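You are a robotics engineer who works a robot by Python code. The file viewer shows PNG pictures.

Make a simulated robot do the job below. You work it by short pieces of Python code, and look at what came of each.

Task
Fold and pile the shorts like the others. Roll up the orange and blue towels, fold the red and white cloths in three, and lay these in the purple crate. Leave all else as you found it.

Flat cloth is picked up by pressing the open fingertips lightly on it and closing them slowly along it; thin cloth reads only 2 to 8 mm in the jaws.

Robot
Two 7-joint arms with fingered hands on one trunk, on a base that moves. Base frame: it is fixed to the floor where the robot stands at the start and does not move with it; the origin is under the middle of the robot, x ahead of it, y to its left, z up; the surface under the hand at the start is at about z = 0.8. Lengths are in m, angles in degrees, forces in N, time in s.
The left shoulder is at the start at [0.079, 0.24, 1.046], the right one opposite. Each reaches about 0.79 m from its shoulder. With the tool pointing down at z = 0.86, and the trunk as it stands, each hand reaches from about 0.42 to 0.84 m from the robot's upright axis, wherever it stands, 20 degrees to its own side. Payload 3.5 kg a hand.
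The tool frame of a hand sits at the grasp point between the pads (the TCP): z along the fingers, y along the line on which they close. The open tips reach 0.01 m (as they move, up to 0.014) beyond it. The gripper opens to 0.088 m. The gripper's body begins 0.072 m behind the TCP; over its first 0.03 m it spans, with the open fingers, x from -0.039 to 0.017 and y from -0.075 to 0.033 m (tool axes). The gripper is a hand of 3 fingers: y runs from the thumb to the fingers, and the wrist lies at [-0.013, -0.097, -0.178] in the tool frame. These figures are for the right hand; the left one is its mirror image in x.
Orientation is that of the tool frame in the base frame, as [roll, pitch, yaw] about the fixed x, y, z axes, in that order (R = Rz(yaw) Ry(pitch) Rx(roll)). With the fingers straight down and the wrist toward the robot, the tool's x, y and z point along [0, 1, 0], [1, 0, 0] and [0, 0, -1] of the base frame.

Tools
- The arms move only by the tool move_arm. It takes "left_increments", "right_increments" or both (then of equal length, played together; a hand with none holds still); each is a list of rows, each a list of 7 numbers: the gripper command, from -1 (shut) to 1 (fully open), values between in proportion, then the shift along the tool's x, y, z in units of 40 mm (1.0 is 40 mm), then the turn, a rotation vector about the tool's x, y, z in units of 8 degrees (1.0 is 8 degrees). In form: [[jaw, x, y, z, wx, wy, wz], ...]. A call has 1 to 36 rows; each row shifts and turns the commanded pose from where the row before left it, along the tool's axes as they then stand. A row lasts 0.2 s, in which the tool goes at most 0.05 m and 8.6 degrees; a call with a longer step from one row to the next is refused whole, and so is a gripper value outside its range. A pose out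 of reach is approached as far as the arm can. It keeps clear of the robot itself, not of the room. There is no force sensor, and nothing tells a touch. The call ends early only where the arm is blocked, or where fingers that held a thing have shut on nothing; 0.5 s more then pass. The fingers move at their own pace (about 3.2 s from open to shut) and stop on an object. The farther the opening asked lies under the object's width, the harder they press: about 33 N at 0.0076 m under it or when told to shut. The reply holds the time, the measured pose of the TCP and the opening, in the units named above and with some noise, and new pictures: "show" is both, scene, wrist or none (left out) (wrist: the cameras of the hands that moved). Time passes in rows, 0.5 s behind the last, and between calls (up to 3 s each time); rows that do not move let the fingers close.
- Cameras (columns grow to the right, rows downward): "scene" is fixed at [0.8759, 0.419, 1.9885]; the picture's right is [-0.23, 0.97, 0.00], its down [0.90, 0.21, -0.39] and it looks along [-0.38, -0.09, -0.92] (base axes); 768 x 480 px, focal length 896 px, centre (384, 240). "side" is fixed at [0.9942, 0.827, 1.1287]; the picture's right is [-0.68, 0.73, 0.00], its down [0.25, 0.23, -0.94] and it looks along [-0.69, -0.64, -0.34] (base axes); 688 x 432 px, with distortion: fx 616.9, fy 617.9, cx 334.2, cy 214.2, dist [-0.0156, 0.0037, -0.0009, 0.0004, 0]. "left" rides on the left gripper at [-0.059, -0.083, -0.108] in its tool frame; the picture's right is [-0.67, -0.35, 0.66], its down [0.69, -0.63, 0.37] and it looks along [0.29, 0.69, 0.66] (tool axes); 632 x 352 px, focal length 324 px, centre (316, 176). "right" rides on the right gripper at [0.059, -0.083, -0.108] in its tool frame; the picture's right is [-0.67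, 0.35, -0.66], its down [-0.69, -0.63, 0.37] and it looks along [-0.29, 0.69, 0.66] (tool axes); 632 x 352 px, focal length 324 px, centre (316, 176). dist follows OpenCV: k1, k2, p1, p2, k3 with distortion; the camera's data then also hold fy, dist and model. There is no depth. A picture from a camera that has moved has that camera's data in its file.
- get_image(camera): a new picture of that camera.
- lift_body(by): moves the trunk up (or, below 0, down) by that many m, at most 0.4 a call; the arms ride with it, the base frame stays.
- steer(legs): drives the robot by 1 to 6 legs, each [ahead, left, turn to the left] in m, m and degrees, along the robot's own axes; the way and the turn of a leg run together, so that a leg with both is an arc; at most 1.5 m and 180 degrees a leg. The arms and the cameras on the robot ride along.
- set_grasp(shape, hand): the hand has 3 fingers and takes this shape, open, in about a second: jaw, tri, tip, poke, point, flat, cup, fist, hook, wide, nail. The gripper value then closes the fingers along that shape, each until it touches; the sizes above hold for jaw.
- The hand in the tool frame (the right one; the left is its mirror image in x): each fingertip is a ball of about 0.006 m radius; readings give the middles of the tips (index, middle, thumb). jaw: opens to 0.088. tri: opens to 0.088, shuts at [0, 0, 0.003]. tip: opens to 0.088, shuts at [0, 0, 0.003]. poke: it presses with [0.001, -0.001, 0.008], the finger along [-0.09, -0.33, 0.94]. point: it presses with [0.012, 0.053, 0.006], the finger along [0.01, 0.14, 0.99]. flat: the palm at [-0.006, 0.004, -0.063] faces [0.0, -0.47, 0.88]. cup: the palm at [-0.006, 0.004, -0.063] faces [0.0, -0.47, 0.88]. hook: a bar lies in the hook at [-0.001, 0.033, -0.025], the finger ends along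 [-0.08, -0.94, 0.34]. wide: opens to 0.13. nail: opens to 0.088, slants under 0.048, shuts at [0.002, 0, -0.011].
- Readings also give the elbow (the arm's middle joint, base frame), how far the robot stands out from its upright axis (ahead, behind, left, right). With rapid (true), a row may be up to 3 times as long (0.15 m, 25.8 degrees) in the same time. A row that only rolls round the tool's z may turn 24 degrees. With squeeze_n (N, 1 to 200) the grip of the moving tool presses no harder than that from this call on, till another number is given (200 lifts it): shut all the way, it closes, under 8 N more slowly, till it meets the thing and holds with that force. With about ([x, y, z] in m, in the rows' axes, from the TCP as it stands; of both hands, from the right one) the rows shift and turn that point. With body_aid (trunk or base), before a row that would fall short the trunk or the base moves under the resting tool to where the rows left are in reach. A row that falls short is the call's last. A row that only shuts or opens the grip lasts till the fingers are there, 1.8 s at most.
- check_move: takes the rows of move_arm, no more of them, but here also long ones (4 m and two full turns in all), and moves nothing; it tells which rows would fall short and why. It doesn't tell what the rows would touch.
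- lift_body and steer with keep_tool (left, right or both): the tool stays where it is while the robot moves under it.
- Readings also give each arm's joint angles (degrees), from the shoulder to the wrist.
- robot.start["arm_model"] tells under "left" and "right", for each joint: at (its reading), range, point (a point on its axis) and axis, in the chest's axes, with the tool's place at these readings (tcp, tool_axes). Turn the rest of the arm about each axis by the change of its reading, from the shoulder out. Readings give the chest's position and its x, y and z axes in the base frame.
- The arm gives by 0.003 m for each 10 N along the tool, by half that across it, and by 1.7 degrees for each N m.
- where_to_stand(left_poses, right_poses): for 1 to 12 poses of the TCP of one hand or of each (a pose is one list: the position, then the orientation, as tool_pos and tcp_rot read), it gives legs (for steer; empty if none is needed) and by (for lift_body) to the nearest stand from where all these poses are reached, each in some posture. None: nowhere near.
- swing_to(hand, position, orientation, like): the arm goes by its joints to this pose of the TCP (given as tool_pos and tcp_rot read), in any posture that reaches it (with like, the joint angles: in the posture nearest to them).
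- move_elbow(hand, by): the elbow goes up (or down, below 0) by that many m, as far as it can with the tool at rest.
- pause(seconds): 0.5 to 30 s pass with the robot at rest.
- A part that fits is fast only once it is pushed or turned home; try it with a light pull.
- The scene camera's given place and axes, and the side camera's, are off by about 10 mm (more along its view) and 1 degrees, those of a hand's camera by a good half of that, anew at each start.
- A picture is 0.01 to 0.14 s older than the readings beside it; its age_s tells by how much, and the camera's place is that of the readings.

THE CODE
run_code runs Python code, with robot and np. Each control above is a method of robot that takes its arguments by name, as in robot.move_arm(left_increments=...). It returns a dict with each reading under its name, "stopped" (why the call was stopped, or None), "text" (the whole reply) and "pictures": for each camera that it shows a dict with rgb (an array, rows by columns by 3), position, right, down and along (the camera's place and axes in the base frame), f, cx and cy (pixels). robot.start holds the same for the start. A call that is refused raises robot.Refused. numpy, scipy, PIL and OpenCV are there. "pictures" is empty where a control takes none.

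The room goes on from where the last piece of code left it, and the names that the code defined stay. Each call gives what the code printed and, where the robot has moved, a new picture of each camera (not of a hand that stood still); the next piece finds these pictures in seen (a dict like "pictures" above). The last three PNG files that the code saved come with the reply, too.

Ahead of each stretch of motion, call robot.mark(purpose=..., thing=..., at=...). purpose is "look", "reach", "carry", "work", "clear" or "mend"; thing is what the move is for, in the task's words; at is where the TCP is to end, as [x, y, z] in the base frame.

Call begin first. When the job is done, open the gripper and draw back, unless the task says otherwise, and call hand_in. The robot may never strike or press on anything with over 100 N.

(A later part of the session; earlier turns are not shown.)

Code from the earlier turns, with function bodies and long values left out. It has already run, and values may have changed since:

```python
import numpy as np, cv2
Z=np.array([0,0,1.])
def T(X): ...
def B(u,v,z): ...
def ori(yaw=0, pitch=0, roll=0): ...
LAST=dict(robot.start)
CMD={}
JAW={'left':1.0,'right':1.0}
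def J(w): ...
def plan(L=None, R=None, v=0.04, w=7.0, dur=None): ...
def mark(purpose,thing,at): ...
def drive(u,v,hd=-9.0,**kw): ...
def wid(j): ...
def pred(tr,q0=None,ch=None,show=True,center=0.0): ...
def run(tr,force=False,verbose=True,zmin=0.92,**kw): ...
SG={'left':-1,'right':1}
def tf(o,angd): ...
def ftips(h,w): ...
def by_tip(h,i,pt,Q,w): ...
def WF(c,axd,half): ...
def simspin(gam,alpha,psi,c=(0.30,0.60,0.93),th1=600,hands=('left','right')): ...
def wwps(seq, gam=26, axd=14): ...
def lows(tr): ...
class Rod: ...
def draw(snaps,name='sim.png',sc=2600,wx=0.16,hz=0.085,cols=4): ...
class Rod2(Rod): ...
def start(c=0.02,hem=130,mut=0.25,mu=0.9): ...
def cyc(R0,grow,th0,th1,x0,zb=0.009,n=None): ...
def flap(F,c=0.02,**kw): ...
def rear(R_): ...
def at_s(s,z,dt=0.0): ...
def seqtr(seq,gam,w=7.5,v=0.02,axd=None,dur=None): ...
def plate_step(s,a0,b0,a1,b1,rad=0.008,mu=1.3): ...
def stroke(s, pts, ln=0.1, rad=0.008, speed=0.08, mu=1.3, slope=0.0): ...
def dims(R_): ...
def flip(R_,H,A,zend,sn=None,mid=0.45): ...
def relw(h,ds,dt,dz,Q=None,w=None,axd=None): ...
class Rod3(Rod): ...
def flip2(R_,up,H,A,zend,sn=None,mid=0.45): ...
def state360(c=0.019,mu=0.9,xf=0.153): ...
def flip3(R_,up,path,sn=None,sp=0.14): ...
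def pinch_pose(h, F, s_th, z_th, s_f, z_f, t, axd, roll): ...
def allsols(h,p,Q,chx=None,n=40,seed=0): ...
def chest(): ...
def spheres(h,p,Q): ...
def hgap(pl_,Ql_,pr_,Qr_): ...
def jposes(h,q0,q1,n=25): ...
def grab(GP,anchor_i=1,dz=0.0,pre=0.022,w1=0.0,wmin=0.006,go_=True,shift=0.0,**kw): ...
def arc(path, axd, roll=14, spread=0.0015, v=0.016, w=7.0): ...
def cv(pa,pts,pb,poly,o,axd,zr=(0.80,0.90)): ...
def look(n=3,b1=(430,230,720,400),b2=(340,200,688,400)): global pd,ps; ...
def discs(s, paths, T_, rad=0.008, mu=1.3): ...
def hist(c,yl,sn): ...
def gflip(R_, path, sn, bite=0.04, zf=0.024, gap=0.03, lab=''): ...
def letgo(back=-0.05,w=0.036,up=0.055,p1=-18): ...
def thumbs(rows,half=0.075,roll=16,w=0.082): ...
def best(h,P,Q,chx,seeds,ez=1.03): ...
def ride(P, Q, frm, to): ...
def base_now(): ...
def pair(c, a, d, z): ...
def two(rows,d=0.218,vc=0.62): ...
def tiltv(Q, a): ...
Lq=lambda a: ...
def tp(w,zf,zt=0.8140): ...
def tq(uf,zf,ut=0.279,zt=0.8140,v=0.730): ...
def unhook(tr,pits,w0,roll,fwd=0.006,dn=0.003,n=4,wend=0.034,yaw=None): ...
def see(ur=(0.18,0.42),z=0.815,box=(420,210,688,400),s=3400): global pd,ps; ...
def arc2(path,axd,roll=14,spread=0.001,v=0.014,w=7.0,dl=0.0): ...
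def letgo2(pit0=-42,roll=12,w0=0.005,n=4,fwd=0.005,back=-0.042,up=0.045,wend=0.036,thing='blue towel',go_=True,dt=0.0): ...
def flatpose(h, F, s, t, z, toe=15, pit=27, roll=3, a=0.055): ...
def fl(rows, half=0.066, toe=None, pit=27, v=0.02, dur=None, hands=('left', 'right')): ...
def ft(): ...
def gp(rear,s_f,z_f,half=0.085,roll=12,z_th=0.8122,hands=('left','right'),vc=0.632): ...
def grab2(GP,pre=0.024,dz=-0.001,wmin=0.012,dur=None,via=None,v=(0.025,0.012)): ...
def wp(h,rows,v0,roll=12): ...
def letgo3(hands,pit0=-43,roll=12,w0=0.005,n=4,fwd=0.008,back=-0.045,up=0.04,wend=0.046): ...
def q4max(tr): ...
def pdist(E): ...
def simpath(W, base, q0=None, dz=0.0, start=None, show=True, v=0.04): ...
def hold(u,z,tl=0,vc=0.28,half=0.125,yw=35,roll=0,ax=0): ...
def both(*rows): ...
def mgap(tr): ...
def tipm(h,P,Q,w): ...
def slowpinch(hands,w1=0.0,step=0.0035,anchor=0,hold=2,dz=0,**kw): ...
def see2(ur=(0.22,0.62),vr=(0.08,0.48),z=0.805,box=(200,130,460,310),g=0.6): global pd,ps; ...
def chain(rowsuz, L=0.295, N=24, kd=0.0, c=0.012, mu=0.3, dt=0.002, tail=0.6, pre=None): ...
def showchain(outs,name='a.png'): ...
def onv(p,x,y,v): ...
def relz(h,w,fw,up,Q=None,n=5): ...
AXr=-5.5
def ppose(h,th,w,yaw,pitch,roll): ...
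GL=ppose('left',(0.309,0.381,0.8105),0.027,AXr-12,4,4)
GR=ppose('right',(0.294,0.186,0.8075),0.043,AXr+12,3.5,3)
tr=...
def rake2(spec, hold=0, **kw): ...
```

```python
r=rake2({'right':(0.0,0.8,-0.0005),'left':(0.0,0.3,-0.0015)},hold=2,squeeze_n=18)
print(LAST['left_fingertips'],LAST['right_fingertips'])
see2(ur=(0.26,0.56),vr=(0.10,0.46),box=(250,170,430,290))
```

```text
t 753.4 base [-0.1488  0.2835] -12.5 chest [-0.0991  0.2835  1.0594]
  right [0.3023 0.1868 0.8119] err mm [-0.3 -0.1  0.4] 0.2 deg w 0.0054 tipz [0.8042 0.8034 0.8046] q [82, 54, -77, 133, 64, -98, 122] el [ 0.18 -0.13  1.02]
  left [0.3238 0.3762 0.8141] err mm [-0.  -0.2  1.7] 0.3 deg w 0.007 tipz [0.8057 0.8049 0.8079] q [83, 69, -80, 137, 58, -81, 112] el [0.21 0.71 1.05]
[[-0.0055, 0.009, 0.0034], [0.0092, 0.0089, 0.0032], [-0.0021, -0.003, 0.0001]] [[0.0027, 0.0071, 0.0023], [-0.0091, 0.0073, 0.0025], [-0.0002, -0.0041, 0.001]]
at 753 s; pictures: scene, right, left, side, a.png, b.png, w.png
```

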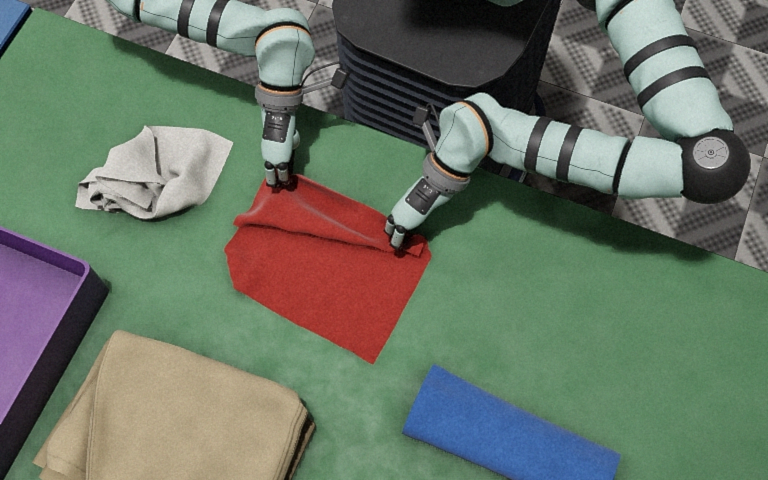

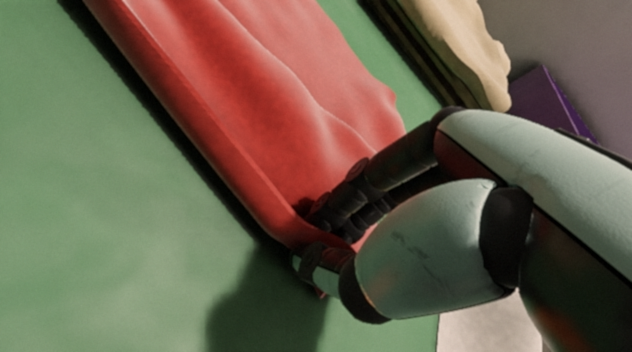

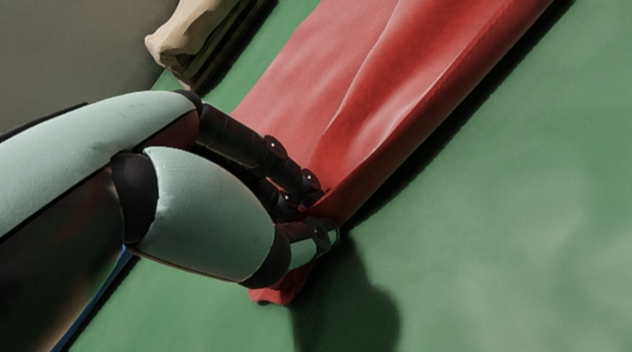

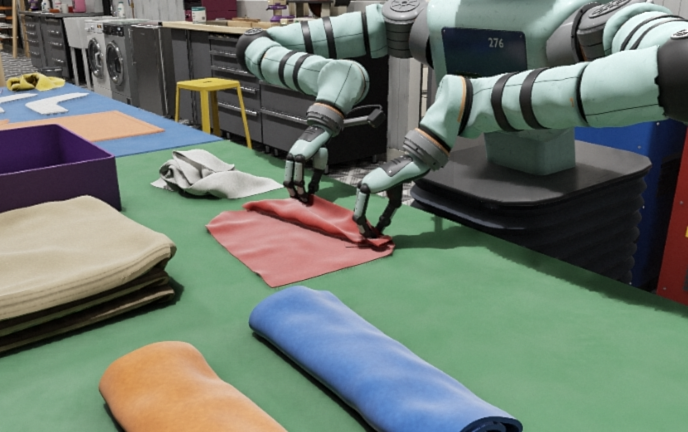

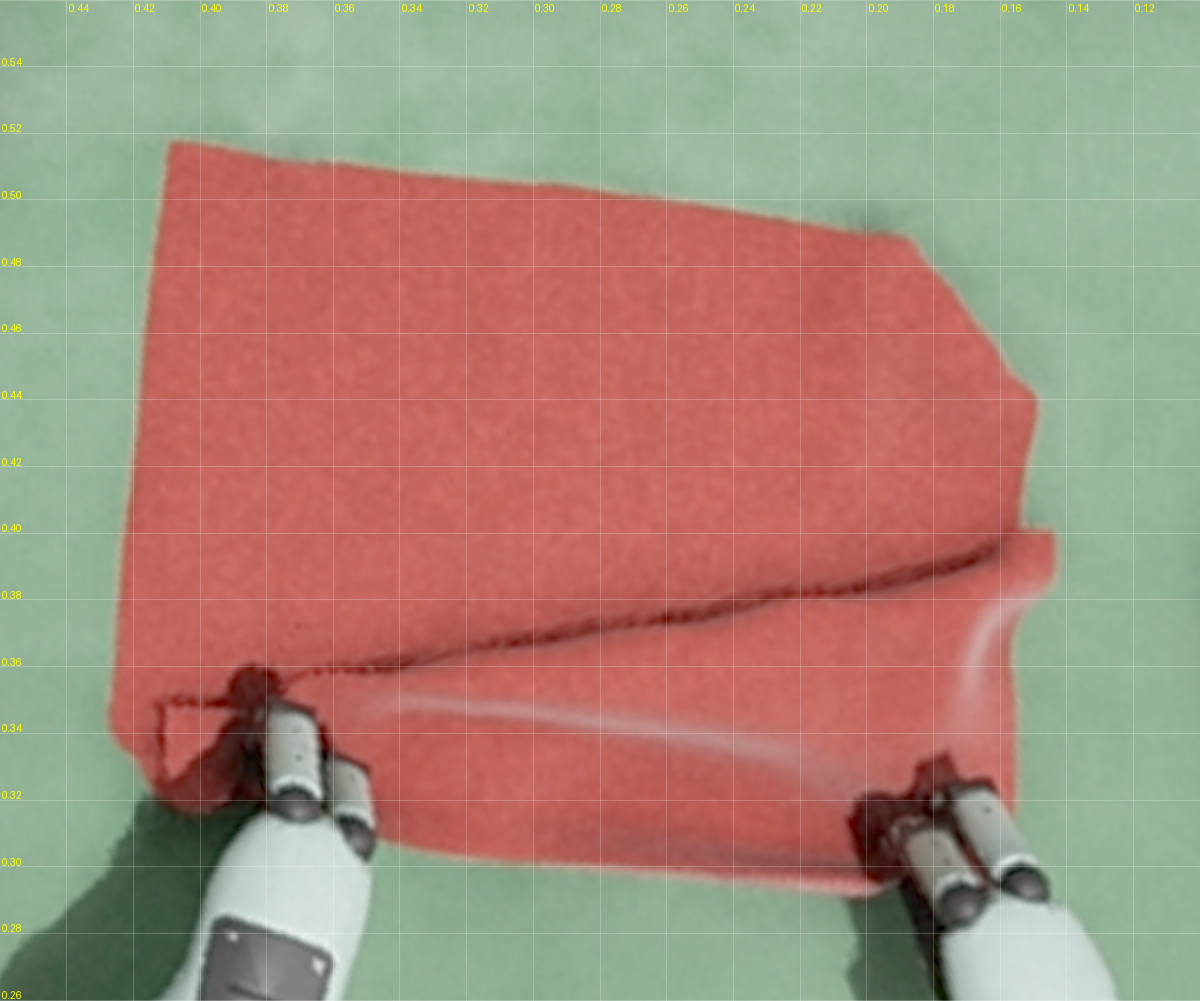

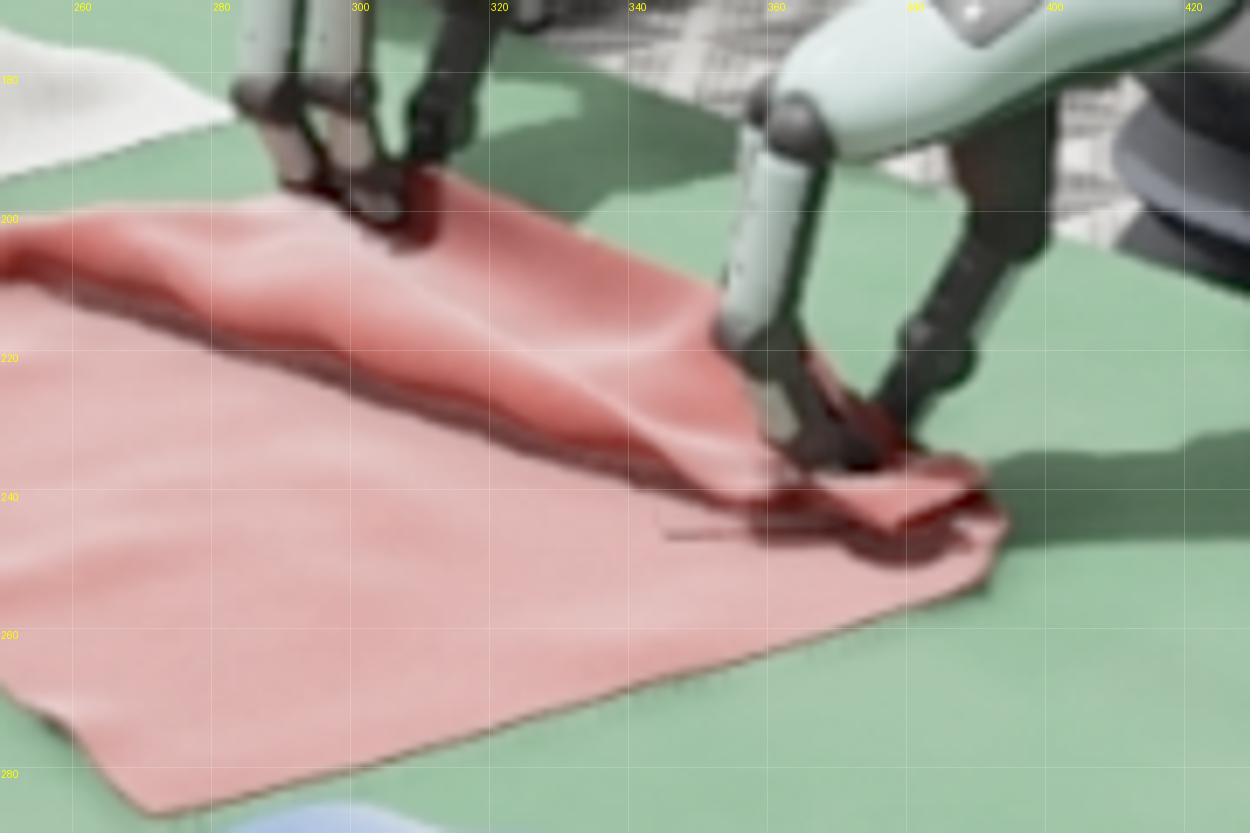

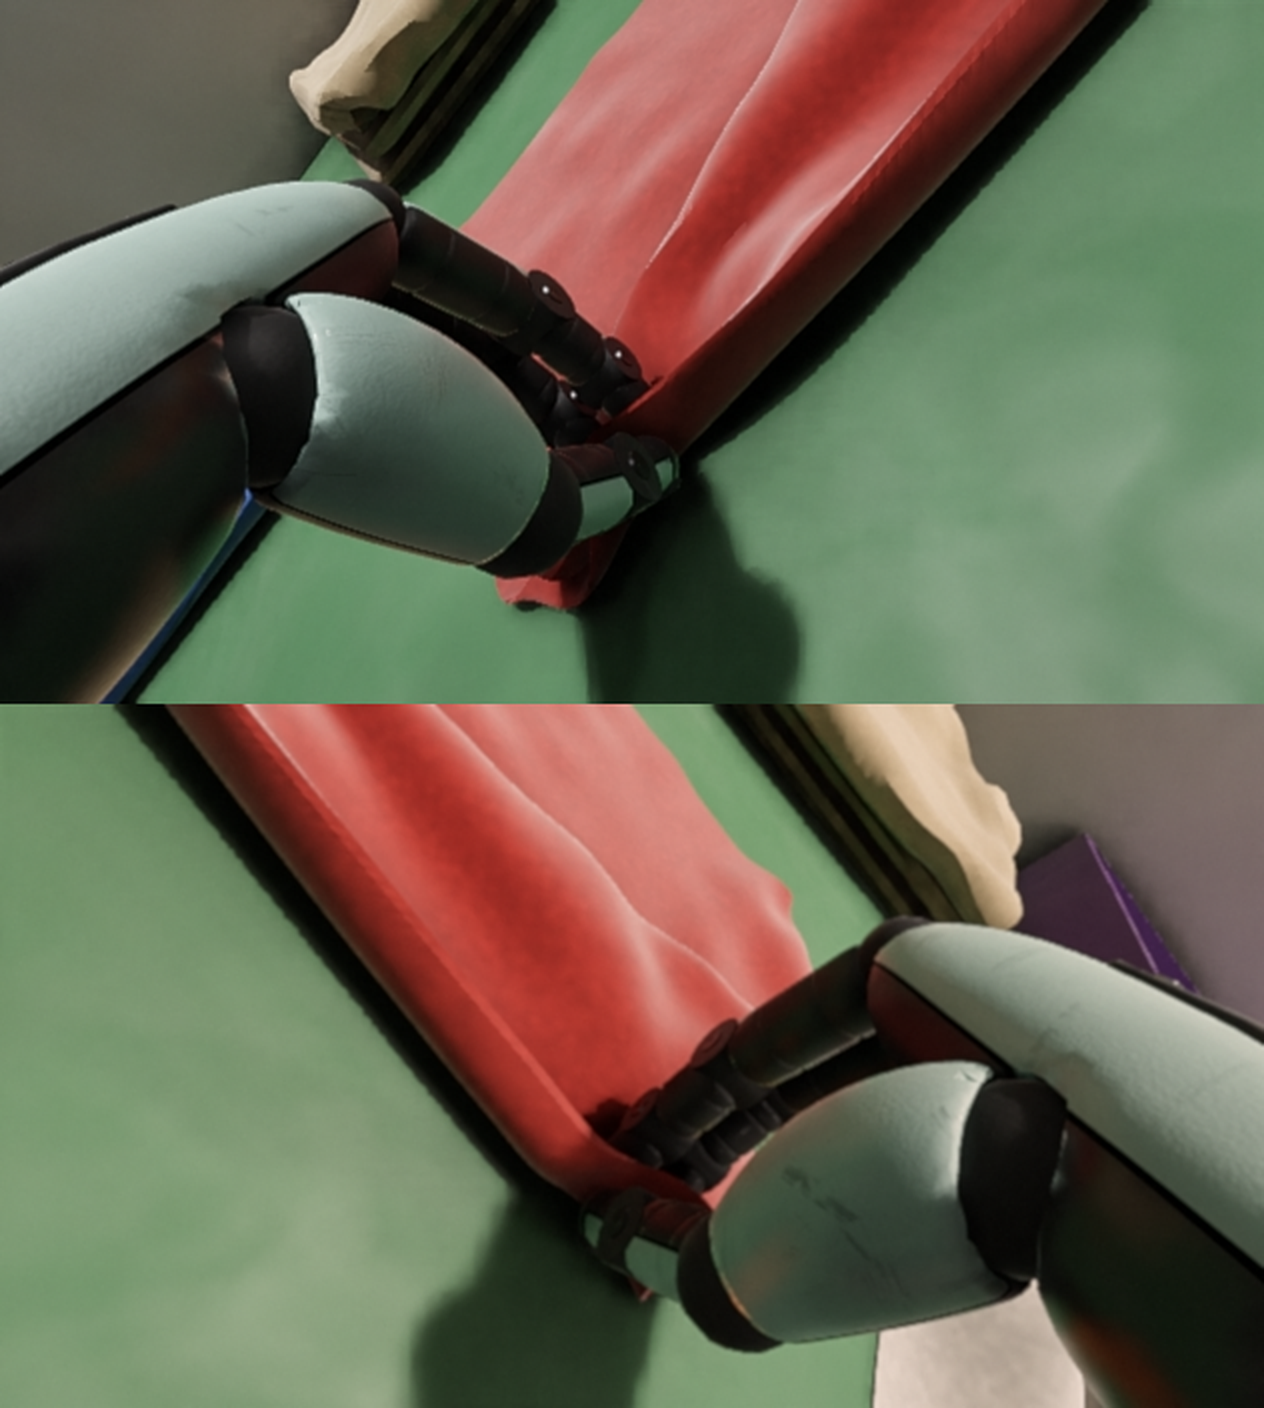

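```python
AXr=-7.0
def hp(s,z,pit,dl=0.0):
    F=tf((0.3135,0.2815),AXr)
    return (F(s,0.0965,z),ori(AXr-11,pit,-4),None),(F(s,-0.0965,z),ori(AXr+13,pit,3),None)
print(np.round(hp(0,0.81,0)[0][0],3),np.round(hp(0,0.81,0)[1][0],3))
tr=plan(**both(hp(0.006,0.835,0),hp(0.04,0.885,-5),hp(0.088,0.928,-8)),v=[0.012,0.018,0.018])
pred(tr);print(q4max(tr),mgap(tr))
mark('work','red cloth',hp(0.088,0.928,0)[1][0])
r=run(tr)
see2(ur=(0.26,0.56),vr=(0.10,0.46),box=(190,120,390,300))
```

```text
[0.325 0.377 0.81 ] [0.302 0.186 0.81 ]
 pred left q [103, 65, -76, 109, 101, -80, 81] el end [0.23 0.67 1.12] min z 1.05 v 0.67..0.71 err 0.0001
 pred right q [99, 54, -67, 108, 99, -95, 96] el end [ 0.2  -0.11  1.09] min z 1.02 v -0.13..-0.11 err 0.0002
{'left': np.float64(135.6), 'right': np.float64(132.2)} 0.05826765840182932
t 756.0 base [-0.1488  0.2835] -12.5 chest [-0.0975  0.2834  1.0582]
  left [0.4123 0.3661 0.9288] err mm [-0.3 -0.5  0.8] 0.3 deg w 0.0045 tipz [0.9191 0.9184 0.9218] q [103, 66, -76, 110, 101, -80, 83] el [0.23 0.67 1.13]
  right [0.3891 0.1753 0.9281] err mm [-0.   0.3  0.1] 0.3 deg w 0.0042 tipz [0.9181 0.9188 0.9217] q [99, 55, -67, 109, 100, -95, 97] el [ 0.2  -0.12  1.1 ]
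at 756 s; pictures: scene, right, left, side, a.png, b.png, w.png
```

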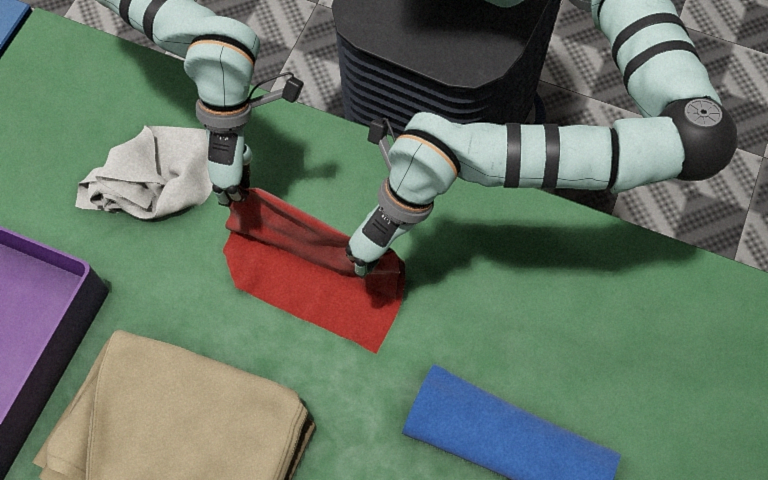

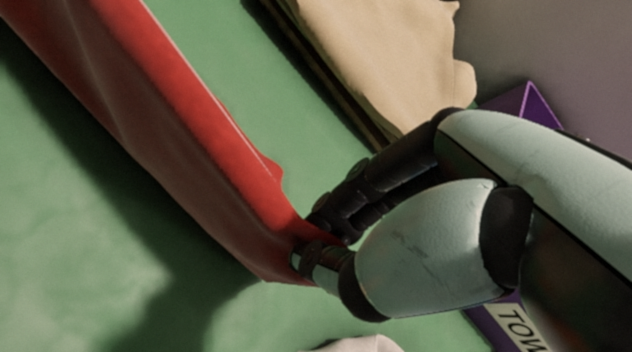

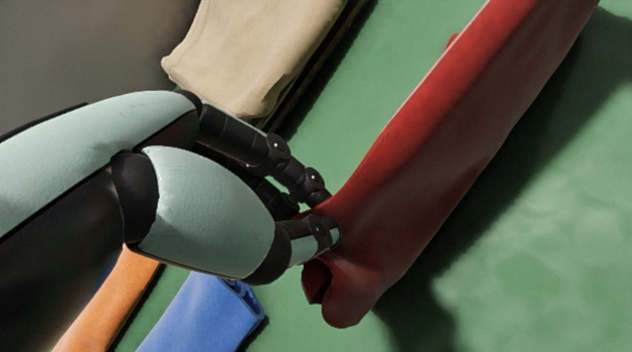

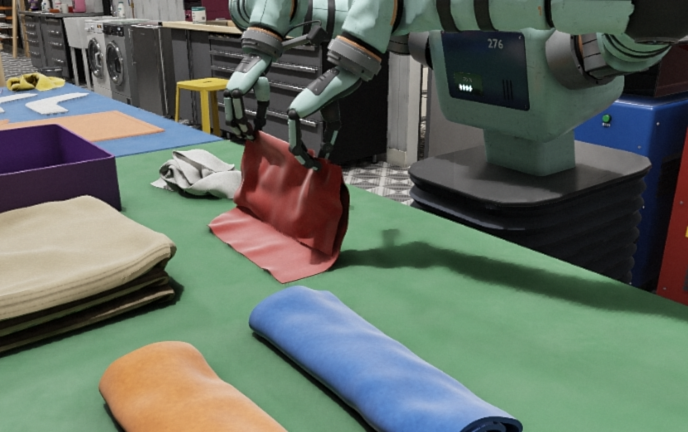

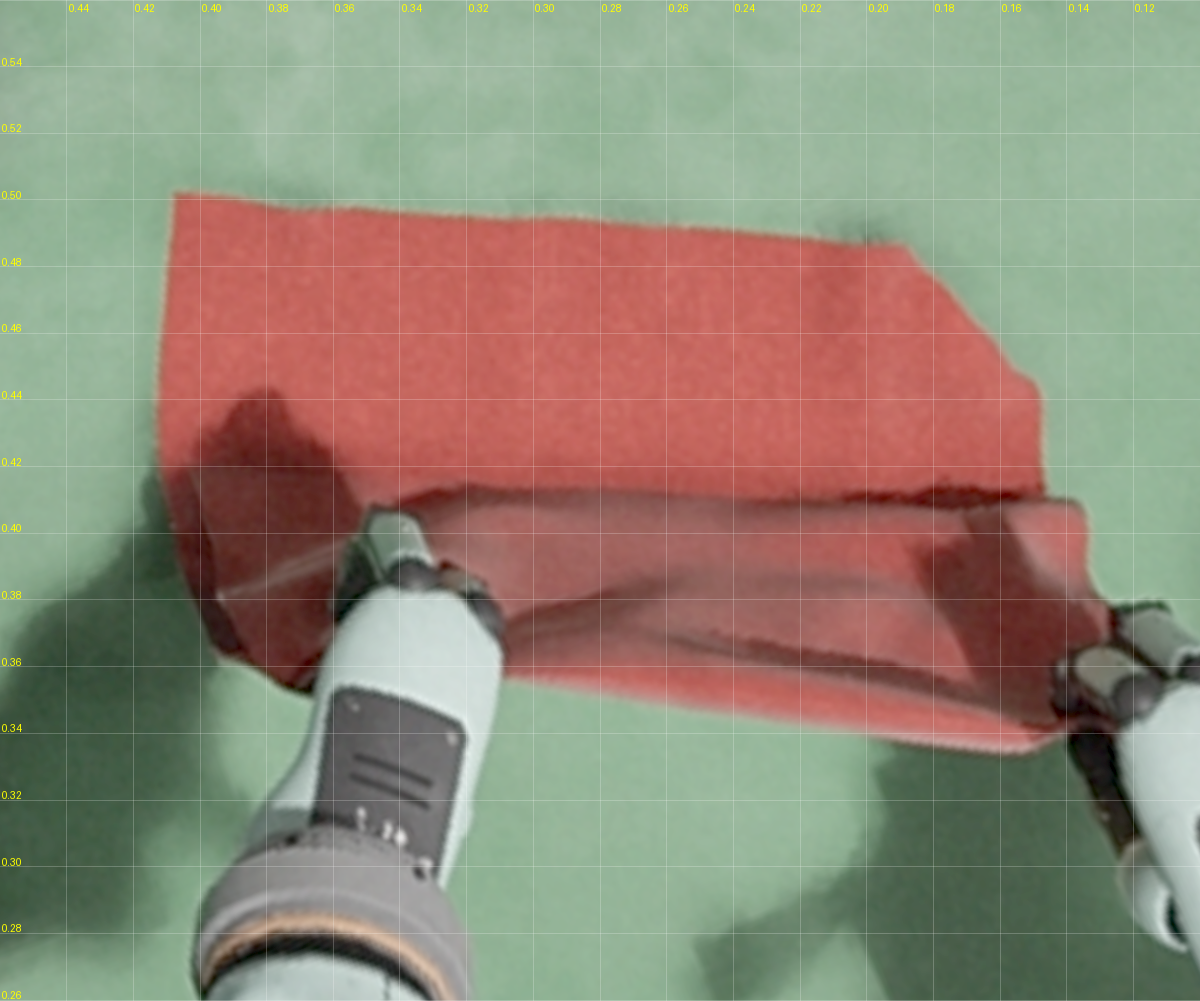

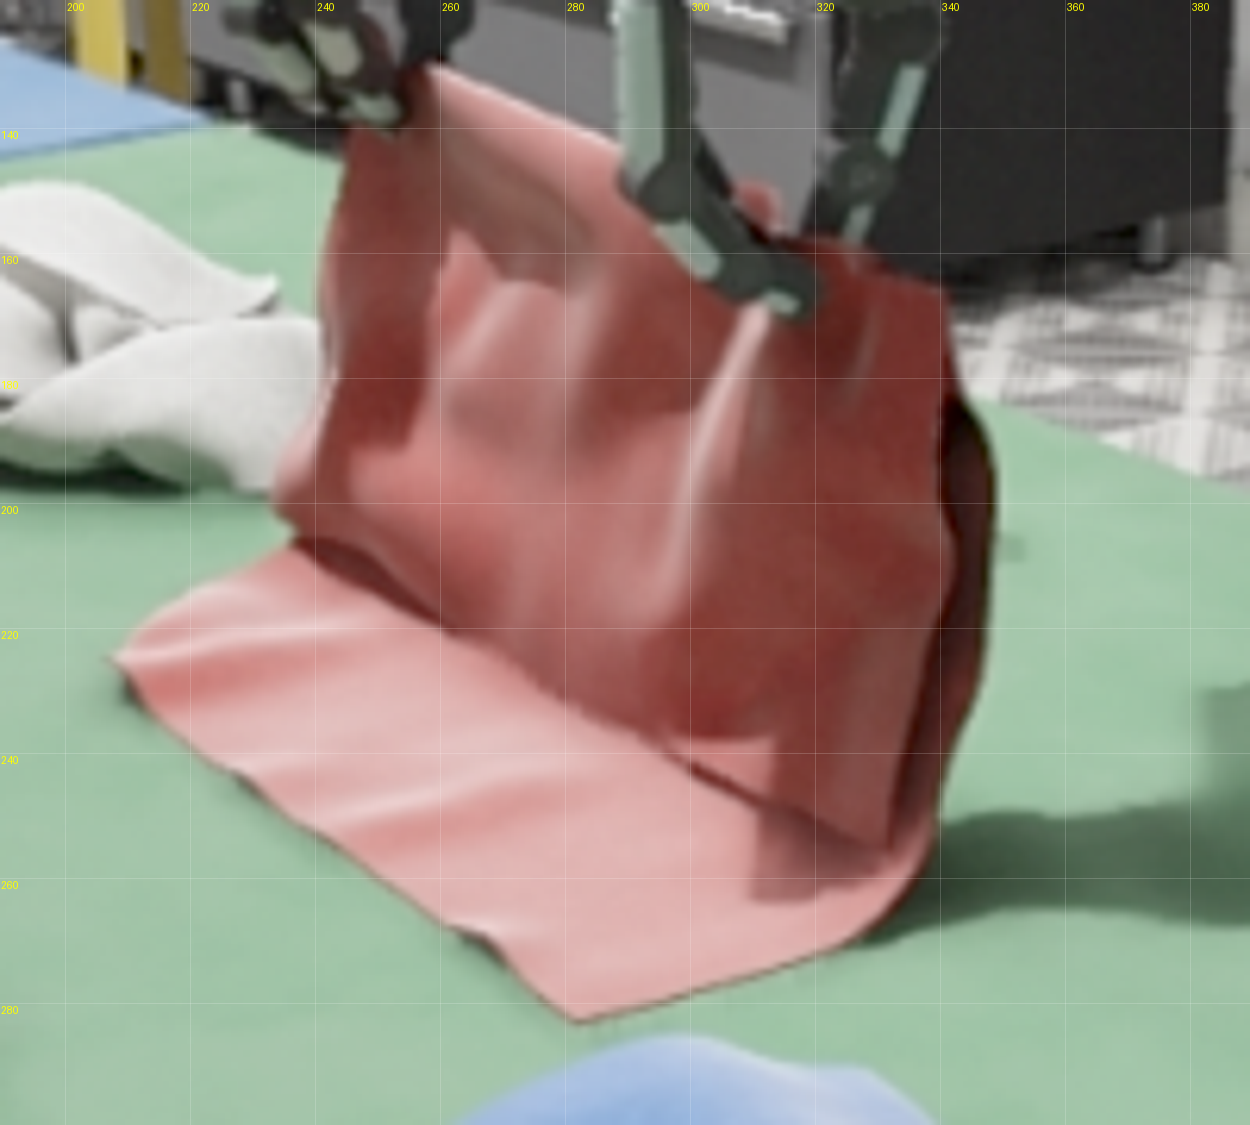

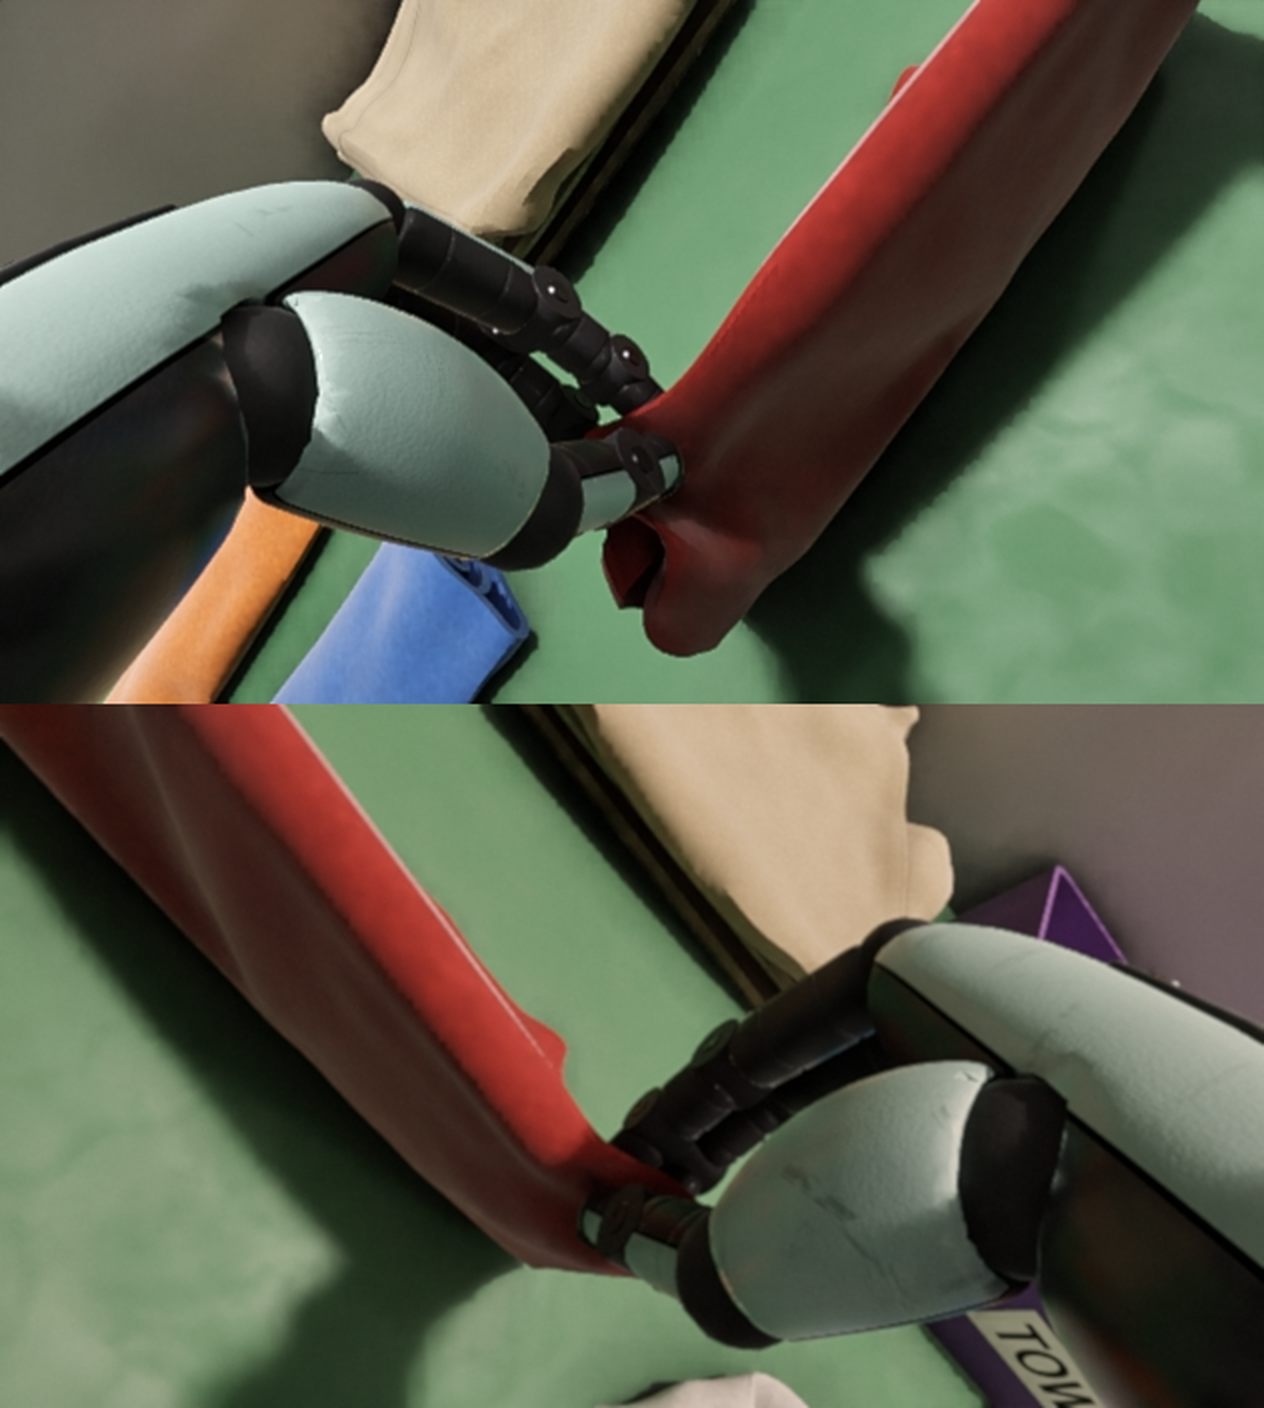

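```python
def hq(s,z,pit,vs=0.0):
    return ((0.391+s,0.367-0.06*s+vs,z),ori(-15,pit,-4),None),((0.377+s,0.1755-0.06*s+vs,z),ori(8,pit,3),None)
tr=plan(**both(hq(0.012,0.908,-10),hq(0.05,0.891,-16),hq(0.085,0.856,-22),hq(0.102,0.82,-26)),v=[0.012,0.016,0.016,0.012])
pred(tr);print(q4max(tr),mgap(tr),lows(tr))
mark('work','red cloth',hq(0.102,0.82,0)[1][0])
r=run(tr)
see2(ur=(0.30,0.56),vr=(0.10,0.46),box=(170,150,390,300))
```

```text
pred left q [96, 43, -79, 65, 114, -85, 59] el end [0.28 0.58 1.06] min z 1.06 v 0.58..0.67 err 0.0002
 pred right q [94, 32, -68, 59, 107, -94, 63] el end [ 0.24 -0.02  1.03] min z 1.03 v -0.11..-0.02 err 0.0003
{'left': np.float64(110.7), 'right': np.float64(107.6)} 0.0386279289440848 {'left': np.float64(0.8081), 'right': np.float64(0.8083)}
t 759.1 base [-0.1488  0.2835] -12.5 chest [-0.0966  0.2833  1.0582]
  left [0.4932 0.3614 0.8206] err mm [0.2 0.5 0.6] 0.2 deg w 0.0045 tipz [0.8086 0.8086 0.8147] q [96, 43, -78, 67, 113, -85, 61] el [0.27 0.58 1.06]
  right [0.4791 0.17   0.8198] err mm [ 0.1  0.6 -0.2] 0.3 deg w 0.0042 tipz [0.8077 0.809  0.8146] q [94, 33, -68, 61, 107, -94, 64] el [ 0.24 -0.02  1.03]
at 759 s; pictures: scene, right, left, side, a.png, b.png, w.png
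```

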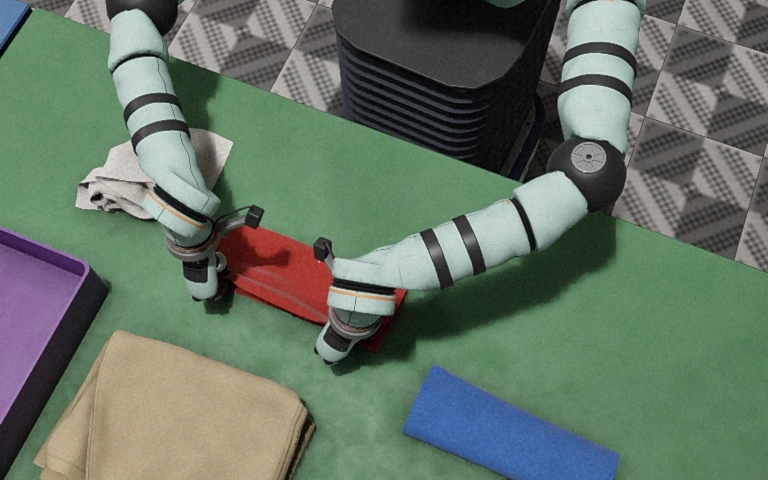

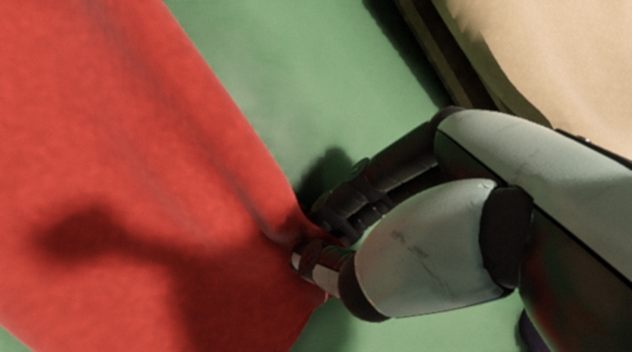

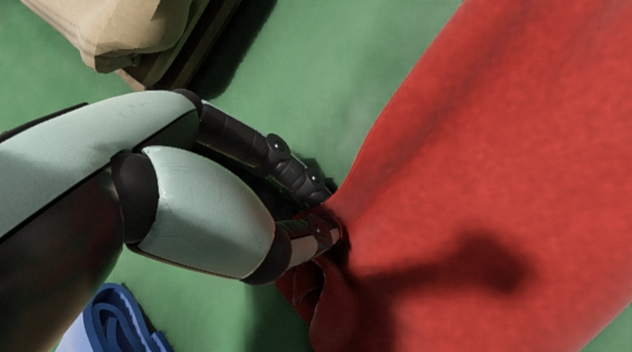

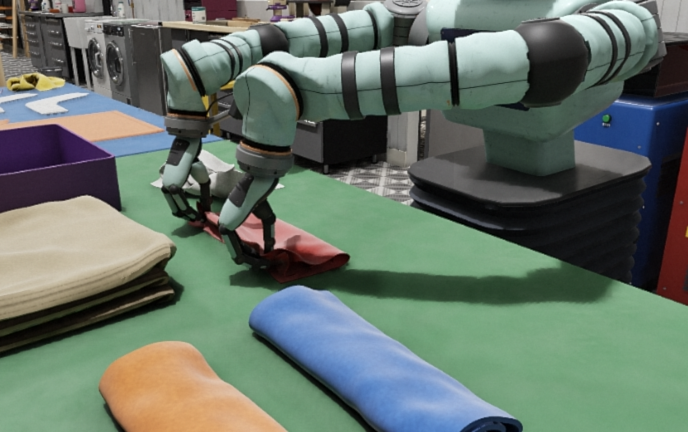

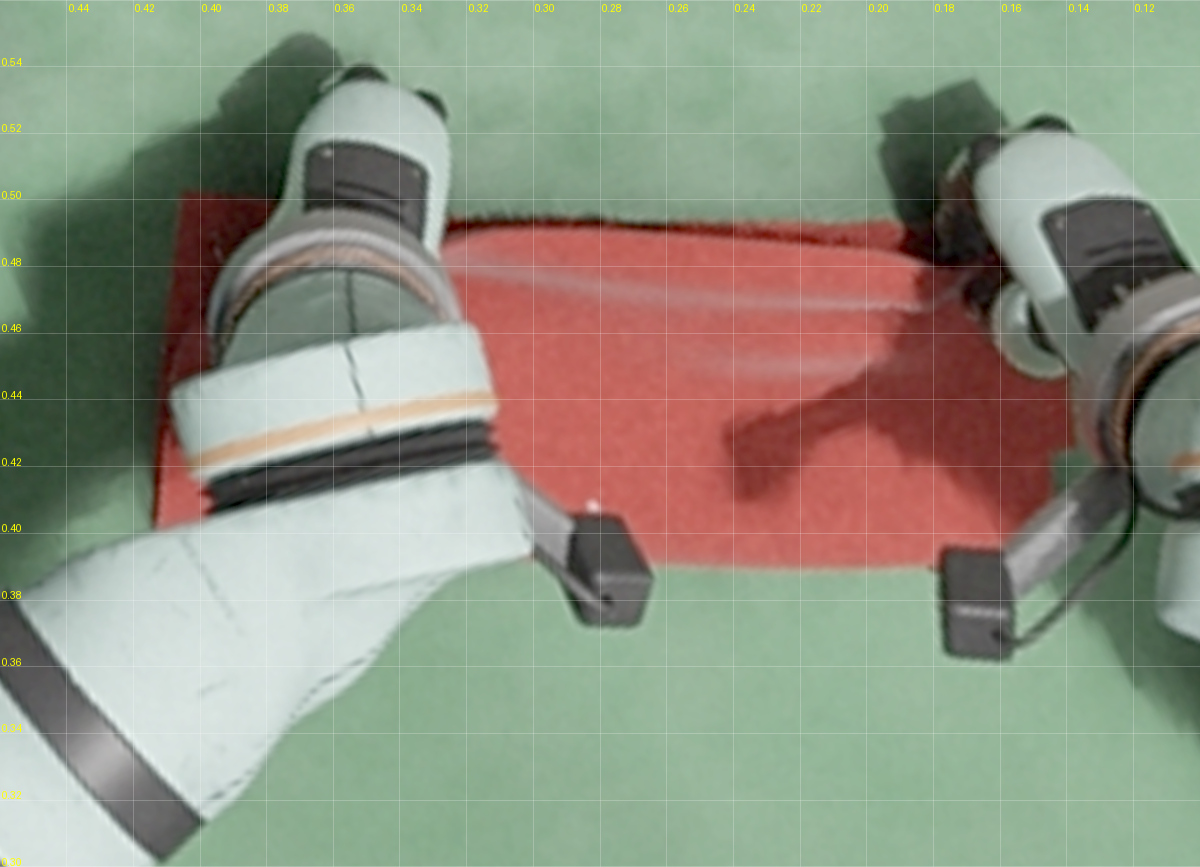

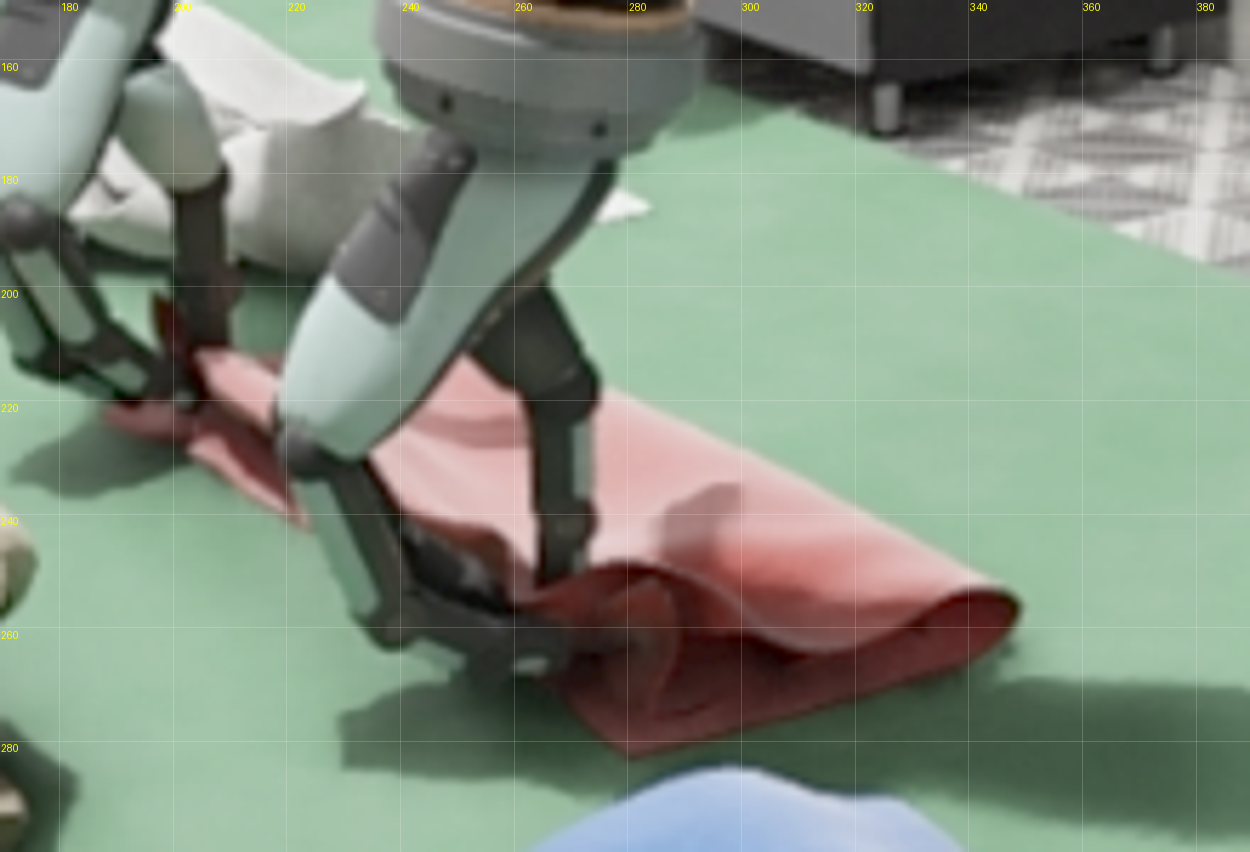

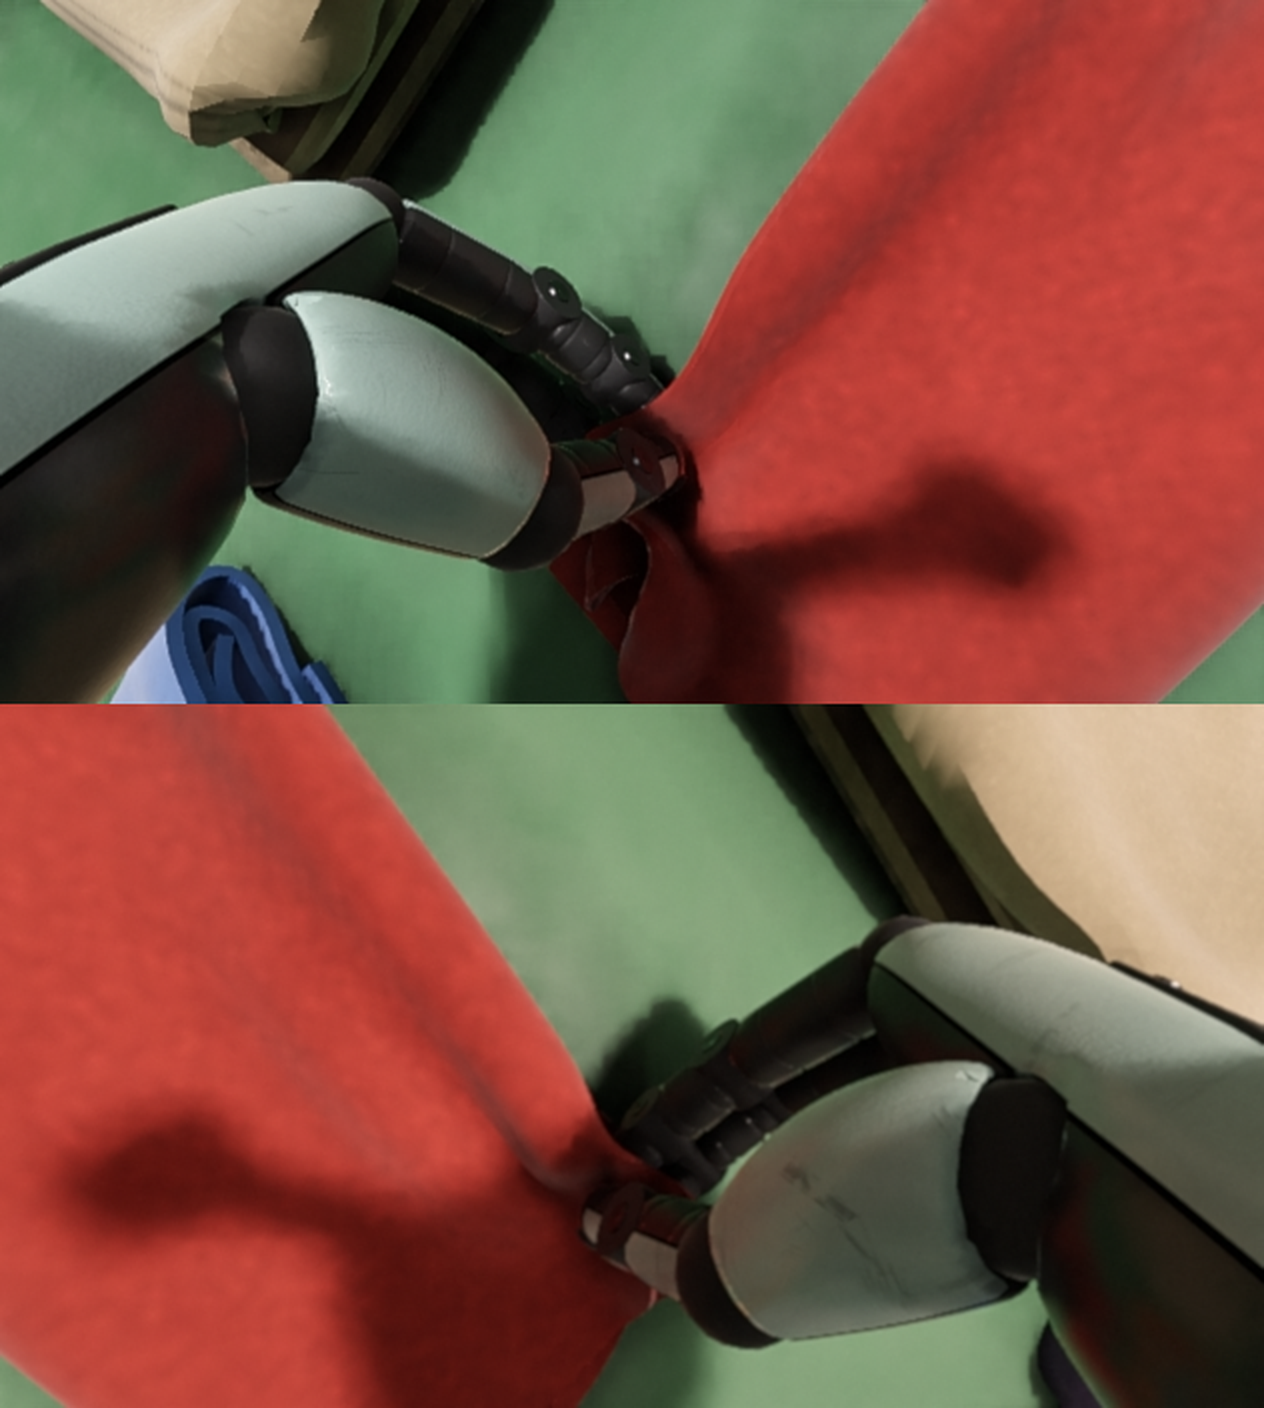

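```python
def letgo_th(h,yaw,roll,p0,p1,w0=0.005,n=5,fw=0.005):
    p,Q=CMD[h];t0=p+Q@ftips(h,w0)[2];y=Q[:,1].copy();y[2]=0;y/=np.linalg.norm(y);x=[]
    for k in range(1,n+1):
        f=k/n;w=w0+0.0055*k;Qk=ori(yaw,p0+(p1-p0)*f,roll);x.append((t0+y*fw*f-Qk@ftips(h,w)[2],Qk,J(0.07)))
    return x
def chainplan(tr,**kw):
    sv=dict(CMD),dict(JAW)
    for h in tr: CMD[h]=tr[h][-1][:2];JAW[h]=tr[h][-1][2]
    try: t2=plan(**kw)
    finally: CMD.update(sv[0]);JAW.update(sv[1])
    return {h:list(tr[h])+list(t2[h]) for h in tr}
tr={'left':letgo_th('left',-15,-4,-26,-11),'right':letgo_th('right',8,3,-26,-11)}
print(T(tr['left'][-1][0]),T(tr['right'][-1][0]))
tr=chainplan(tr,L=[((0.51,0.358,0.85),ori(-15,-5,-6),J(0.05)),((0.41,0.385,0.90),ori(-15,0,-12),J(0.05))],R=[((0.495,0.172,0.85),ori(8,-5,5),J(0.05)),((0.39,0.17,0.90),ori(8,0,12),J(0.05))],v=[0.015,0.03])
pred(tr);print(q4max(tr),mgap(tr))
mark('clear','red cloth',(0.39,0.17,0.90))
r=run(tr)
see2(ur=(0.30,0.56),vr=(0.10,0.46),box=(170,150,390,300))
```

```text
[0.5111 0.356  0.8196] [0.4975 0.172  0.8196]
 pred left q [92, 74, -73, 118, 84, -65, 86] el end [0.2  0.71 1.1 ] min z 1.05 v 0.58..0.71 err 0.0001
 pred right q [88, 60, -63, 116, 83, -80, 94] el end [ 0.18 -0.15  1.06] min z 1.02 v -0.15..-0.03 err 0.0002
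{'left': np.float64(118.0), 'right': np.float64(115.6)} 0.040178789393343156
t 762.3 base [-0.1488  0.2835] -12.5 chest [-0.0984  0.2836  1.0592]
  left [0.409  0.3853 0.9004] err mm [-1.   0.3  0.4] 0.2 deg w 0.049 tipz [0.8921 0.889  0.8926] q [93, 74, -73, 118, 84, -66, 88] el [0.2  0.72 1.1 ]
  right [0.3891 0.1699 0.9005] err mm [-0.9 -0.1  0.5] 0.2 deg w 0.0499 tipz [0.8915 0.8898 0.8916] q [88, 60, -63, 116, 83, -79, 94] el [ 0.17 -0.15  1.06]
at 762 s; pictures: scene, right, left, side, a.png, b.png, w.png
```

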